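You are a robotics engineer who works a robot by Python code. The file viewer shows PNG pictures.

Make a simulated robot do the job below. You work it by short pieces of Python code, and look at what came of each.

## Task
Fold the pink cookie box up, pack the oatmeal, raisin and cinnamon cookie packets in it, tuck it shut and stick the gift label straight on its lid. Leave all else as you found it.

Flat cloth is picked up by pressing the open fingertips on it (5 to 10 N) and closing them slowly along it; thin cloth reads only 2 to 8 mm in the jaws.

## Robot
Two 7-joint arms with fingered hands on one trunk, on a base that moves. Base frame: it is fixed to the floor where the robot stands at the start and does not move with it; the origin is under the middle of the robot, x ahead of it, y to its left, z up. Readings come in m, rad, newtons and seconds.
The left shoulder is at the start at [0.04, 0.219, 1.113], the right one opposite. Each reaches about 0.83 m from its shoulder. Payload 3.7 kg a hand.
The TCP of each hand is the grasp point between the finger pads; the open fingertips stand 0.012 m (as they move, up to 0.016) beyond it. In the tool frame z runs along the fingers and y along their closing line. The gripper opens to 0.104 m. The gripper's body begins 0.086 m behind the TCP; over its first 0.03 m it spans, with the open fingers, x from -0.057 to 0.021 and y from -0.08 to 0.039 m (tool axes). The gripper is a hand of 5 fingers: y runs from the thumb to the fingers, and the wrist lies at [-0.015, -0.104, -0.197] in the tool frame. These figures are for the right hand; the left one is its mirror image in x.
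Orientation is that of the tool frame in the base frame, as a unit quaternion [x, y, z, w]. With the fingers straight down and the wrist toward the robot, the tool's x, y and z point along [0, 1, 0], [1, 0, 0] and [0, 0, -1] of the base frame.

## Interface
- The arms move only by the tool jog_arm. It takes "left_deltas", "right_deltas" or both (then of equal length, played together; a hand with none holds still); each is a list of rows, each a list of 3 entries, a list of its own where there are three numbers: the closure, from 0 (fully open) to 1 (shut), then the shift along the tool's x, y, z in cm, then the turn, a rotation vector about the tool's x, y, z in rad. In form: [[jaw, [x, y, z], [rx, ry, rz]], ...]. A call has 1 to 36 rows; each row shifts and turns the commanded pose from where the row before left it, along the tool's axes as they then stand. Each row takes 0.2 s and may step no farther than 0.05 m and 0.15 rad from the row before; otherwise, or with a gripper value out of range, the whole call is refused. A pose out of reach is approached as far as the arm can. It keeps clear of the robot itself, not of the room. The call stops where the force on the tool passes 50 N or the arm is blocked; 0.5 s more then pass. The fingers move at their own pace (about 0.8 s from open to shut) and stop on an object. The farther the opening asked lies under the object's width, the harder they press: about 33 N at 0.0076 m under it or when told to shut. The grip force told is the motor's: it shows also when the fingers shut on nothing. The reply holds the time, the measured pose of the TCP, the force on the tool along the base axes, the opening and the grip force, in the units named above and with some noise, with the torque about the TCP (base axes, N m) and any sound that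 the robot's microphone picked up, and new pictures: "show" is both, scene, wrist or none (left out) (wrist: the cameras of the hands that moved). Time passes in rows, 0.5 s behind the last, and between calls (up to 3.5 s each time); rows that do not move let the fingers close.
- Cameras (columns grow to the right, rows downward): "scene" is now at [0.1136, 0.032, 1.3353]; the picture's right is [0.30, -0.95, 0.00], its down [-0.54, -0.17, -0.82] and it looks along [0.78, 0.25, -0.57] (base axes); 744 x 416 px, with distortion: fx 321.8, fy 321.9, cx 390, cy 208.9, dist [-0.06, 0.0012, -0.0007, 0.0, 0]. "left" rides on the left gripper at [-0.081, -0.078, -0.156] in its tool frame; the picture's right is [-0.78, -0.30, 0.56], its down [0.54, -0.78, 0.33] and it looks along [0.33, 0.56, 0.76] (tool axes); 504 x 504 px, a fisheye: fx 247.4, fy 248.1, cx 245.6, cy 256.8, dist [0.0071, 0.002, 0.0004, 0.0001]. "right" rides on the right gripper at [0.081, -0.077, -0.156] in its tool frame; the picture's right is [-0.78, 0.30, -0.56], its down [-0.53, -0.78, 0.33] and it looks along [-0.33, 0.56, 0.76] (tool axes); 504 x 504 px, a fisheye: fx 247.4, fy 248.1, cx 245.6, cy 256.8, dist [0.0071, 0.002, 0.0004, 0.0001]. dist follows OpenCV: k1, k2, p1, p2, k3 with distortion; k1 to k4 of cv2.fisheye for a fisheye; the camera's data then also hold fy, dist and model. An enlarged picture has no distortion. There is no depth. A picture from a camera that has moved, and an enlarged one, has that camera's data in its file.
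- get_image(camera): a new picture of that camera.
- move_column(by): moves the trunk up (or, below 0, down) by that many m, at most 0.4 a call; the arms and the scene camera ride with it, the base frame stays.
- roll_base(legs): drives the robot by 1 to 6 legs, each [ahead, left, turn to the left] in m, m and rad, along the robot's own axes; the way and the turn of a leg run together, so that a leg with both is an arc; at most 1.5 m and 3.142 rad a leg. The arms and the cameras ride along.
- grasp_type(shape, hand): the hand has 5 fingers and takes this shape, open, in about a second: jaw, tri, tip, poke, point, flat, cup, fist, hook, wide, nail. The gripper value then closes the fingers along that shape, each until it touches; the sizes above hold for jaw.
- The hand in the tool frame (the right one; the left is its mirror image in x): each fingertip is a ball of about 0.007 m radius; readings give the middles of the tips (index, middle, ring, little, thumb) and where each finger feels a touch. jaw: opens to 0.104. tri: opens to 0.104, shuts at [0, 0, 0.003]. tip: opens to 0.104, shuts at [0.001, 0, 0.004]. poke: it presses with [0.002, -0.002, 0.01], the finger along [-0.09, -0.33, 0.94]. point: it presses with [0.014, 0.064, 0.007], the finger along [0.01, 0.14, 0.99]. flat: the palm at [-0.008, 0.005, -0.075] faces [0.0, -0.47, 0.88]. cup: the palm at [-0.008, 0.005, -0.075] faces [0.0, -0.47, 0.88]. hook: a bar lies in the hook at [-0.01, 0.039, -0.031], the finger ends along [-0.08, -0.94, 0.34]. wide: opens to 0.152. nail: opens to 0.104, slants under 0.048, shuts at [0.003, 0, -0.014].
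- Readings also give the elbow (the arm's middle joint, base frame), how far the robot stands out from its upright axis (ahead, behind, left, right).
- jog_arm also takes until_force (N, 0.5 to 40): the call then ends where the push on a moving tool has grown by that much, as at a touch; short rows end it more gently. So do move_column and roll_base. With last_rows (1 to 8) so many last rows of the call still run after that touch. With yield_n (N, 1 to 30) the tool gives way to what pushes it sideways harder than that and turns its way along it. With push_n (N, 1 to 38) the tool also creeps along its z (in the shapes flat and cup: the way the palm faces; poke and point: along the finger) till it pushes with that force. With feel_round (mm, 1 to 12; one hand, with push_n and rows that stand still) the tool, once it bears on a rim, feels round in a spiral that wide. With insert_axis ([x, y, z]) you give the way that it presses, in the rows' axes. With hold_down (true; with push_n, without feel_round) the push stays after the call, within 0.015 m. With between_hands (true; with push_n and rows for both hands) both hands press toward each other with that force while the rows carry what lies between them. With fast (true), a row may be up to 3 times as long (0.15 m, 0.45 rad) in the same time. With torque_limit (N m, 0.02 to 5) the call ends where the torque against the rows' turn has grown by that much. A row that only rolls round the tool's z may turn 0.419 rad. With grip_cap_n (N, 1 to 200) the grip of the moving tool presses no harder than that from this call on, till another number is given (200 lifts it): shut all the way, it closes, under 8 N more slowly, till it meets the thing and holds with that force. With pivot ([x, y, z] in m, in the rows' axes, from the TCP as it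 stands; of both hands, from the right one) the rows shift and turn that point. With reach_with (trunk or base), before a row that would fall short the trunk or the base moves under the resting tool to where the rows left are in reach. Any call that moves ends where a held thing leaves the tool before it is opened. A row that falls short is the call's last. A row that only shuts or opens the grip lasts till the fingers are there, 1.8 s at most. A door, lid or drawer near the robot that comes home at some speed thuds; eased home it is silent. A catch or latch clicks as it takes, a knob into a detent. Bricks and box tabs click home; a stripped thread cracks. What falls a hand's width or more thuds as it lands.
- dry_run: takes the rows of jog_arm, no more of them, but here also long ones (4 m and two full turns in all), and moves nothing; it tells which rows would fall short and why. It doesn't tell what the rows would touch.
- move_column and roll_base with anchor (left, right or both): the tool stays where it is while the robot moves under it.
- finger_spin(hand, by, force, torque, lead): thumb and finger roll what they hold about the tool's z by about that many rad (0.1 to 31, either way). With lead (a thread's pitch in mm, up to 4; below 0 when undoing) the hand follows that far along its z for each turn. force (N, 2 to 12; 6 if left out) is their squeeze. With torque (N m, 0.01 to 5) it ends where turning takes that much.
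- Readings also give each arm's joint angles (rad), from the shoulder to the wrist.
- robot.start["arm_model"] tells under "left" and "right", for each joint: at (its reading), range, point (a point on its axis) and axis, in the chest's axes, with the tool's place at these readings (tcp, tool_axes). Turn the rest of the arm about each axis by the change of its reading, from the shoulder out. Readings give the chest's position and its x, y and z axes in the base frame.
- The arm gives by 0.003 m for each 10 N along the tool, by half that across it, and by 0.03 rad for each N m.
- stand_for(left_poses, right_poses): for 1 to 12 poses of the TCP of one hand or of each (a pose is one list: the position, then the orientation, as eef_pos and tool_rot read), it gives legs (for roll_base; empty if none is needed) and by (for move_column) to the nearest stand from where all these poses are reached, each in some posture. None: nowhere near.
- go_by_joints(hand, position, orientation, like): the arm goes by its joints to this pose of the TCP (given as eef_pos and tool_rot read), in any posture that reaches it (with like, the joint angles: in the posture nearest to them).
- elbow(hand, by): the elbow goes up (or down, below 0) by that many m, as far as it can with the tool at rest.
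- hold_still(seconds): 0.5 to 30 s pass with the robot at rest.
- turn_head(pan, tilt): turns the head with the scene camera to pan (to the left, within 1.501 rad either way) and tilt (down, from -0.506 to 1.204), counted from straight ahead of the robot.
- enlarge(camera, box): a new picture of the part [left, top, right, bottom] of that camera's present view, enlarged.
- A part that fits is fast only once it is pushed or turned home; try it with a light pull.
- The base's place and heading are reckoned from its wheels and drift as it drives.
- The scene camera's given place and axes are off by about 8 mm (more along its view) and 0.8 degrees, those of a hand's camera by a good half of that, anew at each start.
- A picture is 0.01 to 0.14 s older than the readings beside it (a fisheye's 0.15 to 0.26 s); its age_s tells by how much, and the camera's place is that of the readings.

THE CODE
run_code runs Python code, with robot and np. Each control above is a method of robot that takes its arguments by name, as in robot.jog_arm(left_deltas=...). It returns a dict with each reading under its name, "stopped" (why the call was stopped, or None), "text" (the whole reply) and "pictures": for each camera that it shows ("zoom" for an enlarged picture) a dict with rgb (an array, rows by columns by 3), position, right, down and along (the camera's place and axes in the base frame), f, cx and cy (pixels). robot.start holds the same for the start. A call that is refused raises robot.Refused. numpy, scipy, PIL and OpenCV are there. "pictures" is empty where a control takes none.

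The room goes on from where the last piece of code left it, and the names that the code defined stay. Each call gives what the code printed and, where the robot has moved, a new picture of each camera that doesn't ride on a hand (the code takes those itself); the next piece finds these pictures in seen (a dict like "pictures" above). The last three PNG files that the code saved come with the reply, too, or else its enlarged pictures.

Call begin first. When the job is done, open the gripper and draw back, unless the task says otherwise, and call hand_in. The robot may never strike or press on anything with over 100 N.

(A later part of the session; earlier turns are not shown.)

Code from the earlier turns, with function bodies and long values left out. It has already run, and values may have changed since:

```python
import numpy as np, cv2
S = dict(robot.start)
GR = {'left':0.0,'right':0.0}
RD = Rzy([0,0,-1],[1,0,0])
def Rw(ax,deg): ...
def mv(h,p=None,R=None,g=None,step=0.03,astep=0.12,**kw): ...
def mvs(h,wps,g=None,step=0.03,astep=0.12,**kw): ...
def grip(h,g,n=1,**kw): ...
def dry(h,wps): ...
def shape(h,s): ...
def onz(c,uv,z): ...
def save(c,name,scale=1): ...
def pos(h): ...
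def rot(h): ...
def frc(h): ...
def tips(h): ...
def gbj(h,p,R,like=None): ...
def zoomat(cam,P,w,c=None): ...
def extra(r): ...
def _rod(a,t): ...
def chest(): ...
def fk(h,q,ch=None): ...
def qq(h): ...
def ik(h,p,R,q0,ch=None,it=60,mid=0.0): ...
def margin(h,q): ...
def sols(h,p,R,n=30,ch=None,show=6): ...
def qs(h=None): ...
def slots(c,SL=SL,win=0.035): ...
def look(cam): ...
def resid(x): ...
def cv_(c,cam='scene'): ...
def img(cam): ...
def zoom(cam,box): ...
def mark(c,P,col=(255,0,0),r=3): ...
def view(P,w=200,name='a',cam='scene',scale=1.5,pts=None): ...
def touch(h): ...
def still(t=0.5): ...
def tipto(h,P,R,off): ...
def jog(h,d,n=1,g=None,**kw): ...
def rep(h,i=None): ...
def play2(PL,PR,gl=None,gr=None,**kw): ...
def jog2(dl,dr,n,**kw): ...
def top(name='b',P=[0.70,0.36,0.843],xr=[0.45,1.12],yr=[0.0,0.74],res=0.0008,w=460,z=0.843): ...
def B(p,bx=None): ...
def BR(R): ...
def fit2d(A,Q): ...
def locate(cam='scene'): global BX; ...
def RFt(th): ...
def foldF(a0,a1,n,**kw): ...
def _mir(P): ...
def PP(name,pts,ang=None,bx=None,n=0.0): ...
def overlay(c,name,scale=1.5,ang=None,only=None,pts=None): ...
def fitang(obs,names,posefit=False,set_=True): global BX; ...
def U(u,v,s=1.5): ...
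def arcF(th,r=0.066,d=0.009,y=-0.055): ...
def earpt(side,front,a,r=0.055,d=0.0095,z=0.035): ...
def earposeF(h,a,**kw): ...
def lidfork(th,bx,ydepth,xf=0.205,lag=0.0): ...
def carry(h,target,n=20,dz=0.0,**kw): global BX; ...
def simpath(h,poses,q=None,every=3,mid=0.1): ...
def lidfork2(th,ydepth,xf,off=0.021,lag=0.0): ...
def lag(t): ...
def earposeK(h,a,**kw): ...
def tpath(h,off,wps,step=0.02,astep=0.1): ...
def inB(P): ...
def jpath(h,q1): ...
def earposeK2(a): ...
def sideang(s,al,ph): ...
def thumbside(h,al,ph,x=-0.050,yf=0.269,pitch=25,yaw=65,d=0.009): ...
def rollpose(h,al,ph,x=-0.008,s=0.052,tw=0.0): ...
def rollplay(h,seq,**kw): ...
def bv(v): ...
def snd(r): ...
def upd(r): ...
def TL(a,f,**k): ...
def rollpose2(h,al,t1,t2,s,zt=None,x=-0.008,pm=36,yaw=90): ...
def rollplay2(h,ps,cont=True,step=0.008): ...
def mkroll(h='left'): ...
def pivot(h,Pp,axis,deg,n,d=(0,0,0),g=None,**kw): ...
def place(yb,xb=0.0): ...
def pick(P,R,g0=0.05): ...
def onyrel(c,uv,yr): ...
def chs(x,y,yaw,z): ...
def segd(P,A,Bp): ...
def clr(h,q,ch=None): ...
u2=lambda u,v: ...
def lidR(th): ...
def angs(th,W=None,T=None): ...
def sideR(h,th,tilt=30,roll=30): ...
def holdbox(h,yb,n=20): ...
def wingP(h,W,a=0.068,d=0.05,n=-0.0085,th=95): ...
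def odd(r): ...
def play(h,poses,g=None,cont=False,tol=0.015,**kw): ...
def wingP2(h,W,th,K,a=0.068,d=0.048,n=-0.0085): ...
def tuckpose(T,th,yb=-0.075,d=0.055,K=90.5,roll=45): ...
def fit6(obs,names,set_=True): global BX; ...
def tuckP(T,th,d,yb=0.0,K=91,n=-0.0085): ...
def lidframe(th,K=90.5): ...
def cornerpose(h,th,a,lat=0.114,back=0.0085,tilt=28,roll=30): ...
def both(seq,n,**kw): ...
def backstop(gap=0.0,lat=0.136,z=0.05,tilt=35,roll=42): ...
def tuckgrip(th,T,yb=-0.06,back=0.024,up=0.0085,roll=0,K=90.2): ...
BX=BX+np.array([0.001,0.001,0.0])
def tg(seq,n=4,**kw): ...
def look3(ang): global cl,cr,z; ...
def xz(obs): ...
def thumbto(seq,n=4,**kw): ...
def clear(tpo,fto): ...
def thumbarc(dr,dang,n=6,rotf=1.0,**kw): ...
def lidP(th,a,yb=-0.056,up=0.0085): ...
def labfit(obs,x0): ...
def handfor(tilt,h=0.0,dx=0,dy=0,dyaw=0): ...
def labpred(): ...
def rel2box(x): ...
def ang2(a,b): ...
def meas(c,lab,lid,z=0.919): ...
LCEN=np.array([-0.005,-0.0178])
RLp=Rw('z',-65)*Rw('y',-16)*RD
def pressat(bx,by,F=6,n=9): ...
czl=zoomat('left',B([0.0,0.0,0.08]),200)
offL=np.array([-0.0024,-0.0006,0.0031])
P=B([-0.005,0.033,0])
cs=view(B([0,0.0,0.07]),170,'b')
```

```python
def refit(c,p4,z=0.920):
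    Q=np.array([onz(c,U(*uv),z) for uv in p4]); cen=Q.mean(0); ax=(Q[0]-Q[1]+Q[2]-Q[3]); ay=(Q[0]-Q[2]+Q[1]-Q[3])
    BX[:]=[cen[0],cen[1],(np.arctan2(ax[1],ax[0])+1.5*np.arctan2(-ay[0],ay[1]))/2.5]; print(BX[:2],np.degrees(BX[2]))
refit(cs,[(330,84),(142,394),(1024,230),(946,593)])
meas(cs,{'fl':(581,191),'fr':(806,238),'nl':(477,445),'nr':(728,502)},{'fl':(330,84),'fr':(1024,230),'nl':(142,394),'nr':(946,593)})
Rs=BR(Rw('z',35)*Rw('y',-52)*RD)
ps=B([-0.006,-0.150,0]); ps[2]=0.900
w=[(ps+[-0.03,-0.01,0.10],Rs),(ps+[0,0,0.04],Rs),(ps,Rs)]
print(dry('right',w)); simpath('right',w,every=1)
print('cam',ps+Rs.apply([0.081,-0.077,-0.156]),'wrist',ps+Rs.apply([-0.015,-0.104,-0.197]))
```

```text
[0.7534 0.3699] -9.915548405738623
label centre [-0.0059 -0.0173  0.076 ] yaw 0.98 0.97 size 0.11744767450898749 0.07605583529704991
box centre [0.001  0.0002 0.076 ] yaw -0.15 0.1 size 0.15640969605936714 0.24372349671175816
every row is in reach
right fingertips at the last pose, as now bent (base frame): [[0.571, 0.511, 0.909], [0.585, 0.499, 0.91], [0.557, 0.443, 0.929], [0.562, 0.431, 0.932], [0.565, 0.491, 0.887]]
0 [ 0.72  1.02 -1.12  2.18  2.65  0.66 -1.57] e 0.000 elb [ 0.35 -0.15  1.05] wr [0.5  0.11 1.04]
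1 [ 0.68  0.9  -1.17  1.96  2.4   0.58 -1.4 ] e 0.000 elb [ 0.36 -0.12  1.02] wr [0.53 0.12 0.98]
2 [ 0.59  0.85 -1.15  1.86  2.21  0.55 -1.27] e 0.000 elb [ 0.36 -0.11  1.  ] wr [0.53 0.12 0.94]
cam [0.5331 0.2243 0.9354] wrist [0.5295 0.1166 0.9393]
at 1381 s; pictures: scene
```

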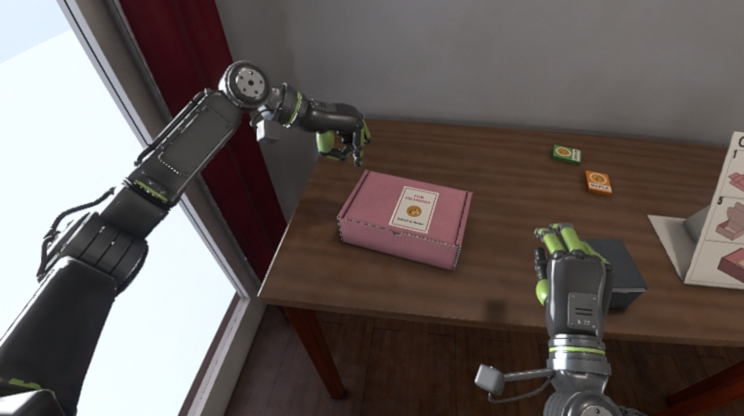

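```python
ps=B([-0.006,-0.158,0]); ps[2]=0.898
w=[(ps+[-0.03,-0.01,0.11],Rs),(ps+[0,0,0.04],Rs)]
mvs('right',w,g=0.97,step=0.02,astep=0.08); rep('right')
mv('right',ps,Rs,step=0.008,until_force=3); still(0.5); rep('right'); print([inB(t).round(3).tolist() for t in tips('right')])
cs=view(B([0,-0.06,0.07]),220,'a')
c=img('right'); save(c,'b',1.5)
```

```text
right p [0.7185 0.2159 0.9374] F [-0.4  0.1  0.1] tip [[0.723, 0.2283, 0.9416], [0.7155, 0.2147, 0.9285]] 
right p [0.7222 0.2131 0.8986] F [ 1.3 -0.9  0.9] tip [[0.7265, 0.2255, 0.9028], [0.7192, 0.2119, 0.8897]] 
[[-0.002, -0.147, 0.06], [0.008, -0.163, 0.059], [-0.029, -0.207, 0.084], [-0.028, -0.221, 0.087], [-0.007, -0.162, 0.047]]
at 1386 s; pictures: scene, a.png, b.png
```

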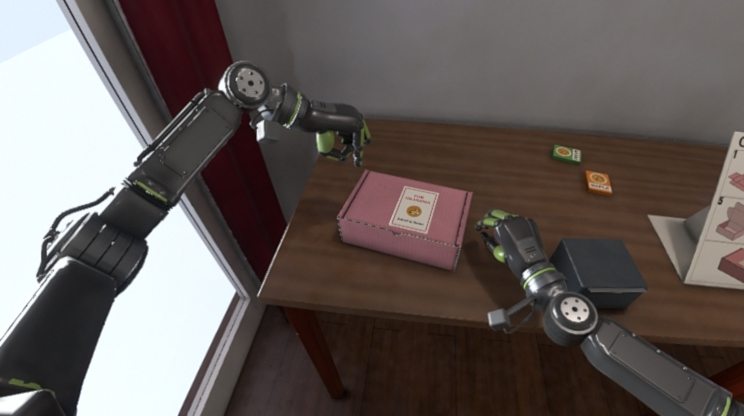

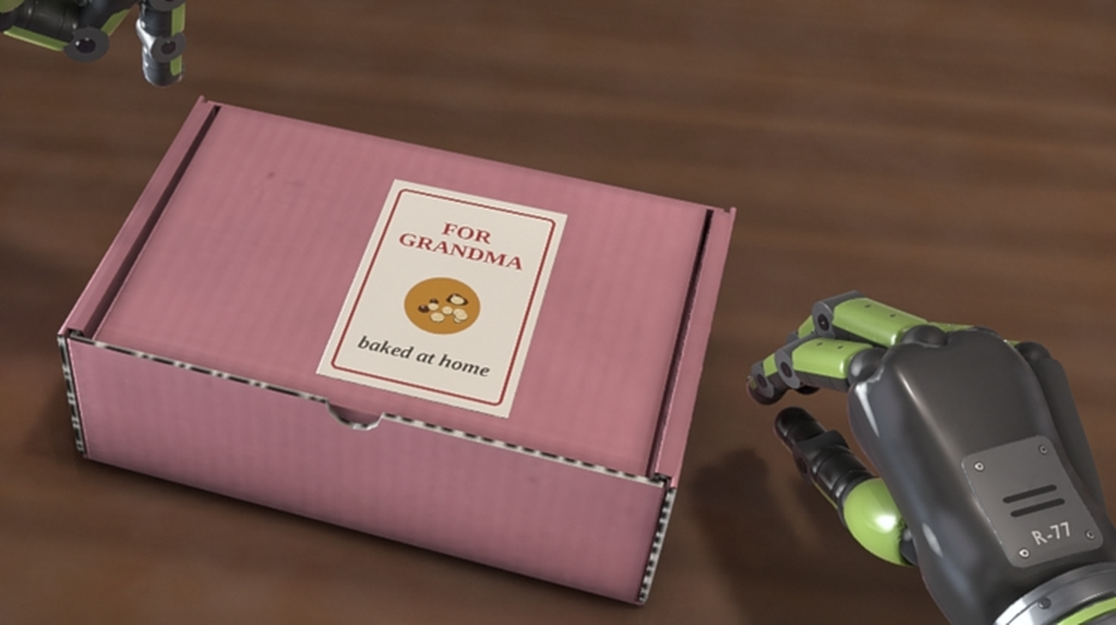

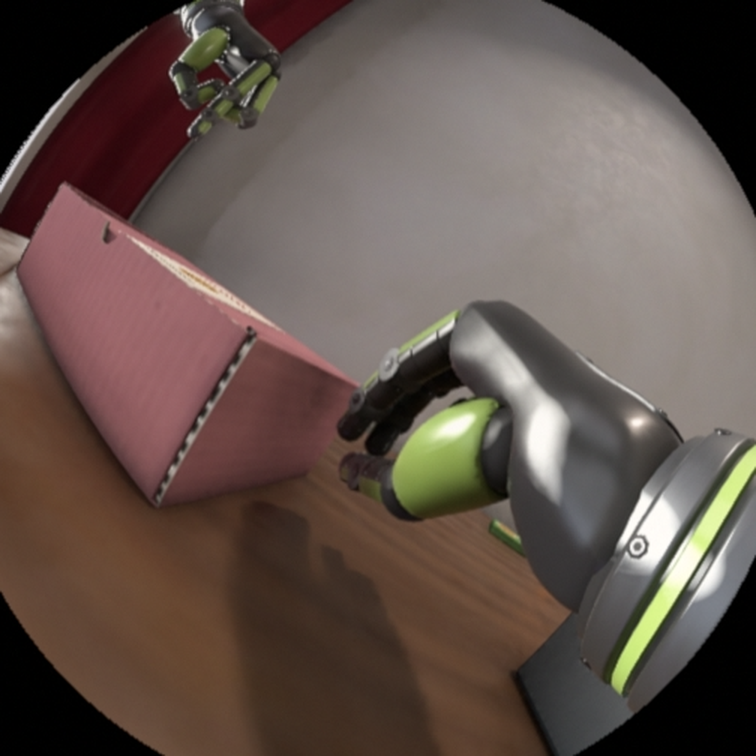

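```python
grip('right',1.0,2)
jog('right',bv([-0.003,0.012,0]),8,until_force=2); rep('right'); print(inB(tips('right')[0]).round(4))
P=B([-0.005,0.031,0]); P[2]=0.9245
mv('left',P+[0,0,0.02]-RLp.apply(offL),RLp,step=0.02); jog('left',P+[0,0,0.002]-tips('left')[0],3)
r=upd(robot.jog_arm(left_deltas=[[GR['left'],[0,0,0],[0,0,0]]]*8,push_n=2)); print(inB(tips('left')[0]).round(4),S['left_mean force'],touch('left'))
for k in range(5):
    r=jog('left',bv([0,-0.004,0]),4,push_n=2); T=inB(tips('left')[0]); print(T.round(4),frc('left').round(1),frc('right').round(1),touch('right')[:60])
    if T[1]<0.016: break
c0=view(B([0,-0.03,0.07]),190,'a')
```

```text
right p [0.7209 0.227  0.9001] F [-0.2  0.1  0.3] tip [[0.7203, 0.2365, 0.901], [0.7227, 0.2275, 0.8983]] 
[-0.0097 -0.1371  0.058 ]
[-0.0017  0.0318  0.0815] [-0.18, 0.05, 0.99] left_touch: [[-0.005, 0.0025, 0.0108], -, -, -, -]
[-0.003   0.0274  0.0811] [0.1 1.3 1.6] [0.2 0.2 0.4] 
[-0.0061  0.026   0.0819] [ 1.  -0.2  0.9] [ 0.1 -0.1 -0.3] 
[-0.0081  0.0245  0.083 ] [-0.3  1.8  4.8] [-0.5  0.6  1.1] 
[-0.0069  0.0194  0.082 ] [ 1.6  0.6 -0.3] [0.3 0.3 0. ] 
[-0.0102  0.0206  0.0825] [1.4 1.8 3. ] [-0.2 -0.7  0.1]
at 1400 s; pictures: scene, a.png
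```

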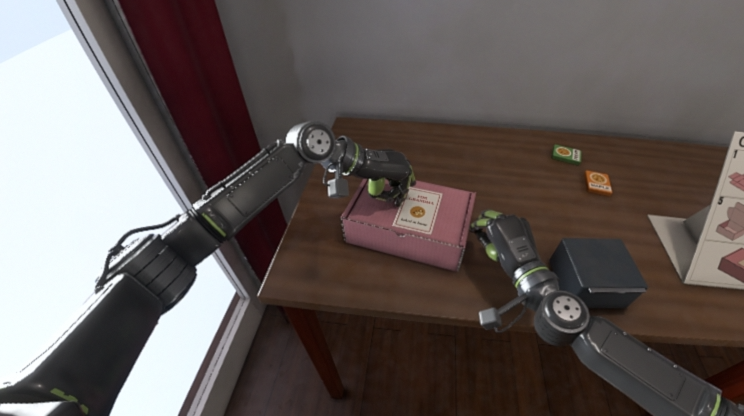

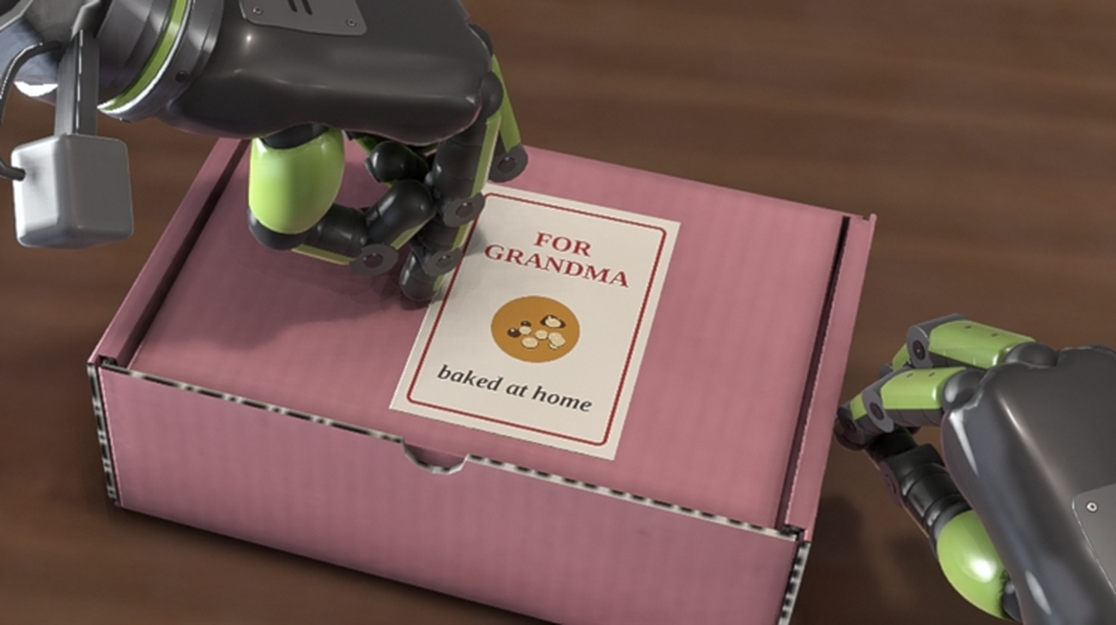

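```python
for k in range(4):
    r=jog('left',bv([0.001,-0.005,0]),4,push_n=2); T=inB(tips('left')[0]); print(T.round(4),frc('left').round(1),frc('right').round(1),touch('right')[:60])
    if T[1]<0.006: break
c0=view(B([0,-0.03,0.07]),190,'a')
jog('left',[0,0,0.022],3); jog('left',[0,0.07,0.07],5)
cs=view(B([0,-0.01,0.07]),170,'b')
```

```text
[-0.0096  0.0161  0.0825] [-0.3  5.3  4.1] [-0.8 -2.9  1. ] 
[-0.0038  0.0038  0.0824] [ 0.3 -1.1  2.4] [-0.  -1.1  1.3]
at 1406 s; pictures: scene, a.png, b.png
```

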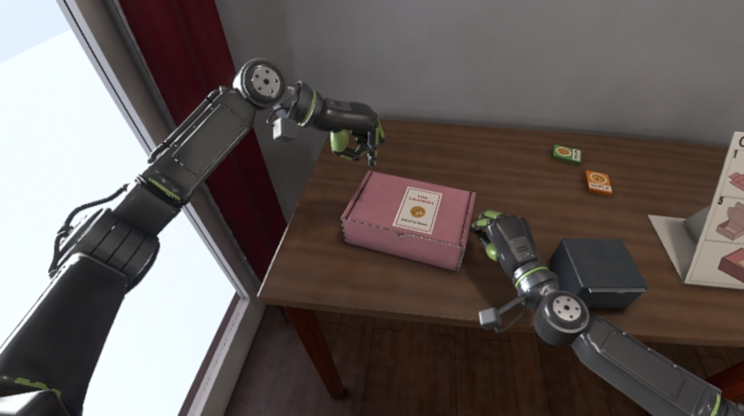

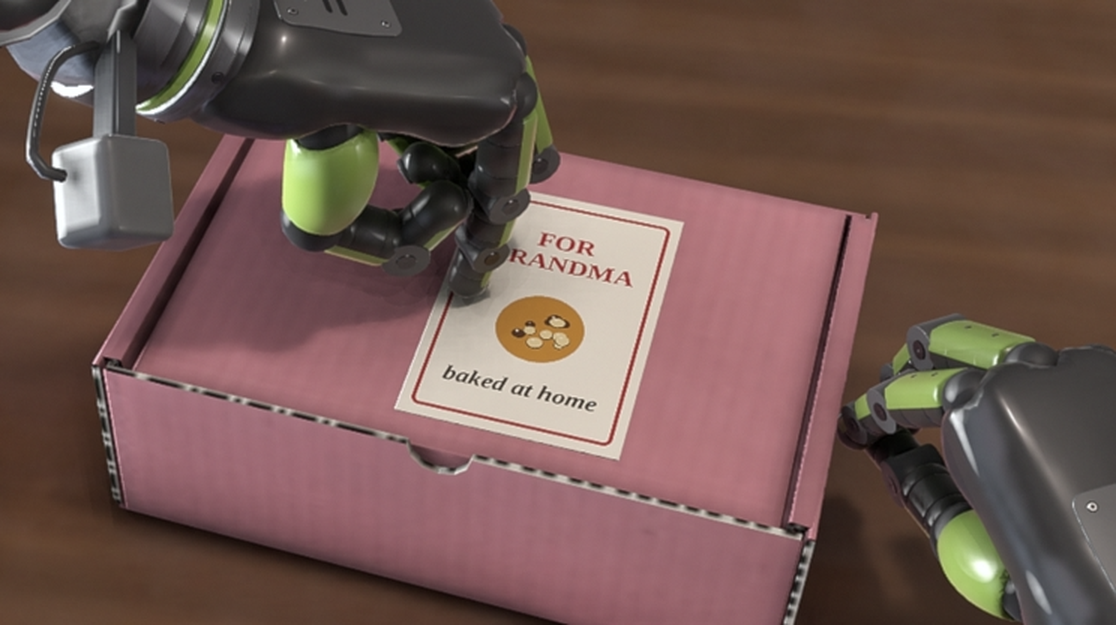

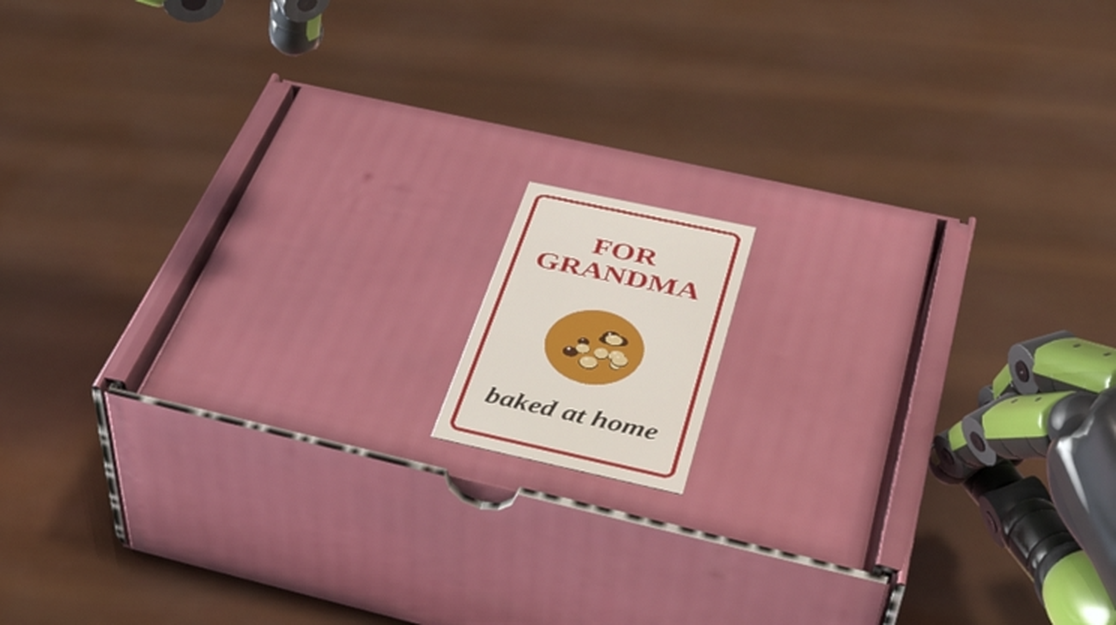

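```python
meas(cs,{'fl':(528,181),'fr':(756,227),'nl':(430,436),'nr':(682,494)},{'fl':(276,74),'fr':(974,218),'nl':(92,387),'nr':(905,584)})
jog('right',bv([-0.01,-0.015,0]),4)
czr=zoom('right',[10,100,260,350]); save(czr,'c',1.5)
w=[(pos('right')+[-0.02,-0.005,0.10],rot('right')),(np.array([0.58,0.08,1.06]),rot('right'))]
print(dry('right',w)); mvs('right',w,step=0.025)
w=[(np.array([0.66,0.56,1.07]),Rw('z',-45)*Rw('y',-10)*RD)]
print(dry('left',w)); mvs('left',w,step=0.025)
shape('left','jaw'); shape('right','jaw'); grip('left',0.0,3); grip('right',0.0,3); still(3)
rep('left'); rep('right'); print(S['left_finger_gap'],S['right_finger_gap'])
cs=view(B([0,-0.01,0.06]),180,'a')
c=img('left'); save(c,'b',1.5)
```

```text
label centre [-0.0051 -0.0248  0.076 ] yaw 1.36 1.15 size 0.11755775886688953 0.07629952748758168
box centre [ 0.0017 -0.0074  0.076 ] yaw 0.24 0.43 size 0.15672596506593883 0.24417768187027386
every row is in reach
right fingertips at the last pose, as now bent (base frame): [[0.495, 0.317, 1.058], [0.508, 0.306, 1.06], [0.481, 0.251, 1.096], [0.488, 0.24, 1.098], [0.499, 0.308, 1.056]]
every row is in reach
left fingertips at the last pose, as now bent (base frame): [[0.376, 0.774, 1.066], [0.369, 0.79, 1.115], [0.37, 0.806, 1.122], [0.372, 0.82, 1.129], [0.365, 0.775, 1.109]]
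left p [0.6566 0.5578 1.0676] F [ 0.3 -0.   0.1] tip [[0.6941, 0.5118, 1.0756], [0.6161, 0.5988, 1.056]] 
right p [0.5804 0.0824 1.0591] F [ 0.1  0.4 -1.1] tip [[0.6112, 0.1035, 1.0993], [0.5486, 0.0671, 1.0099]] 
0.104 0.0982
at 1421 s; pictures: scene, c.png, a.png, b.png
```

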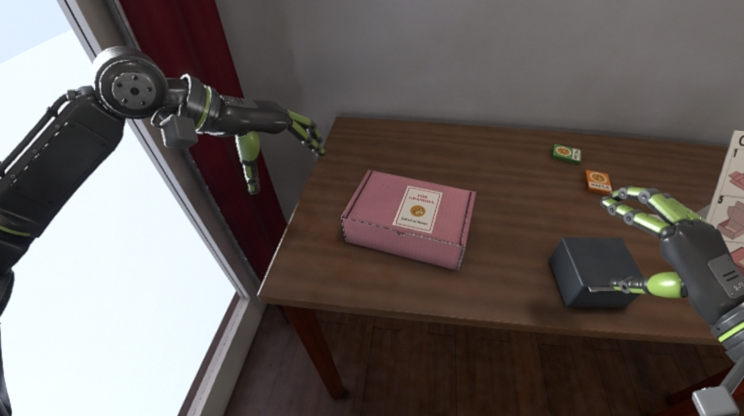

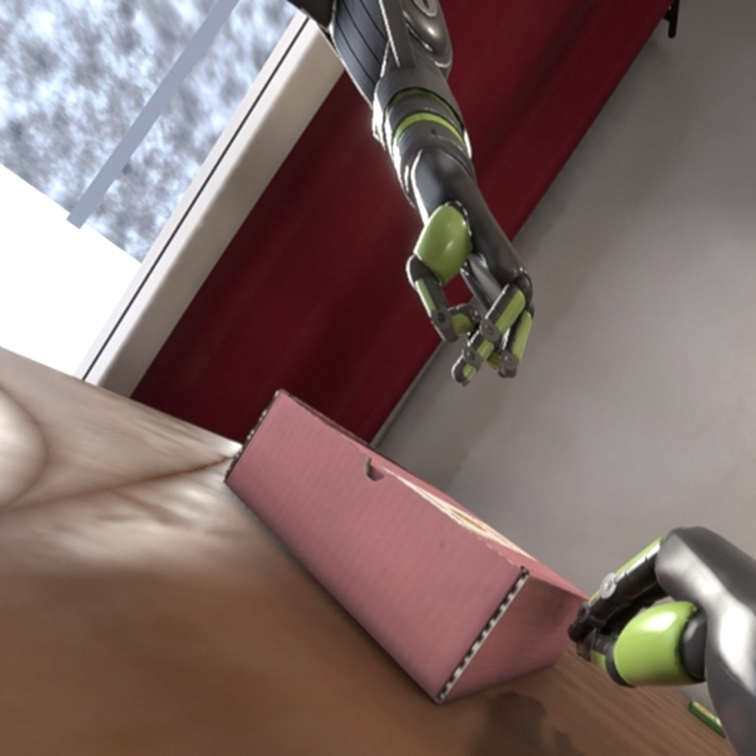

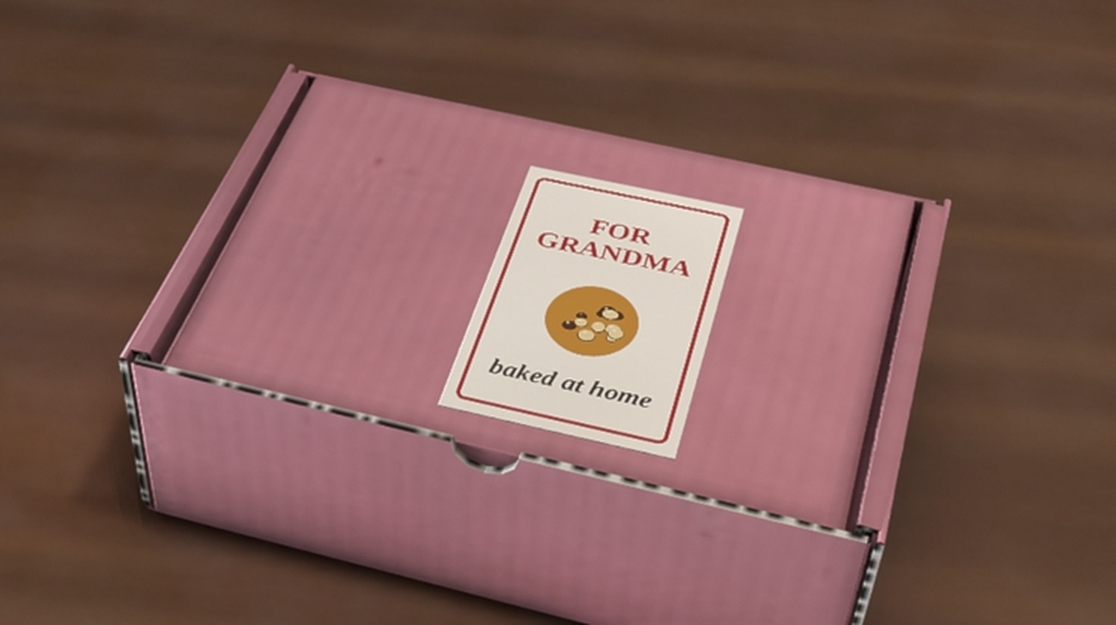

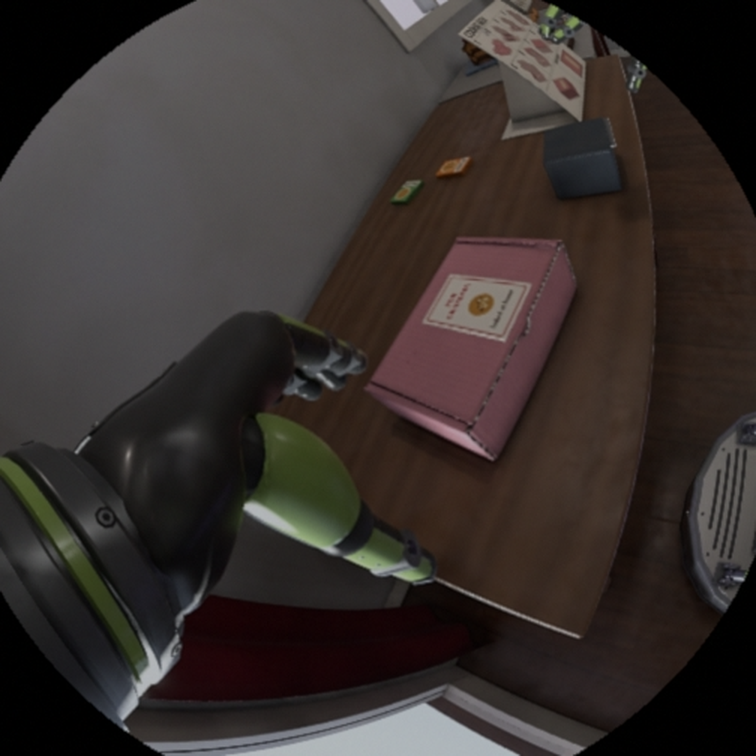

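Request:
hand_in()

```text
Handed in.
```

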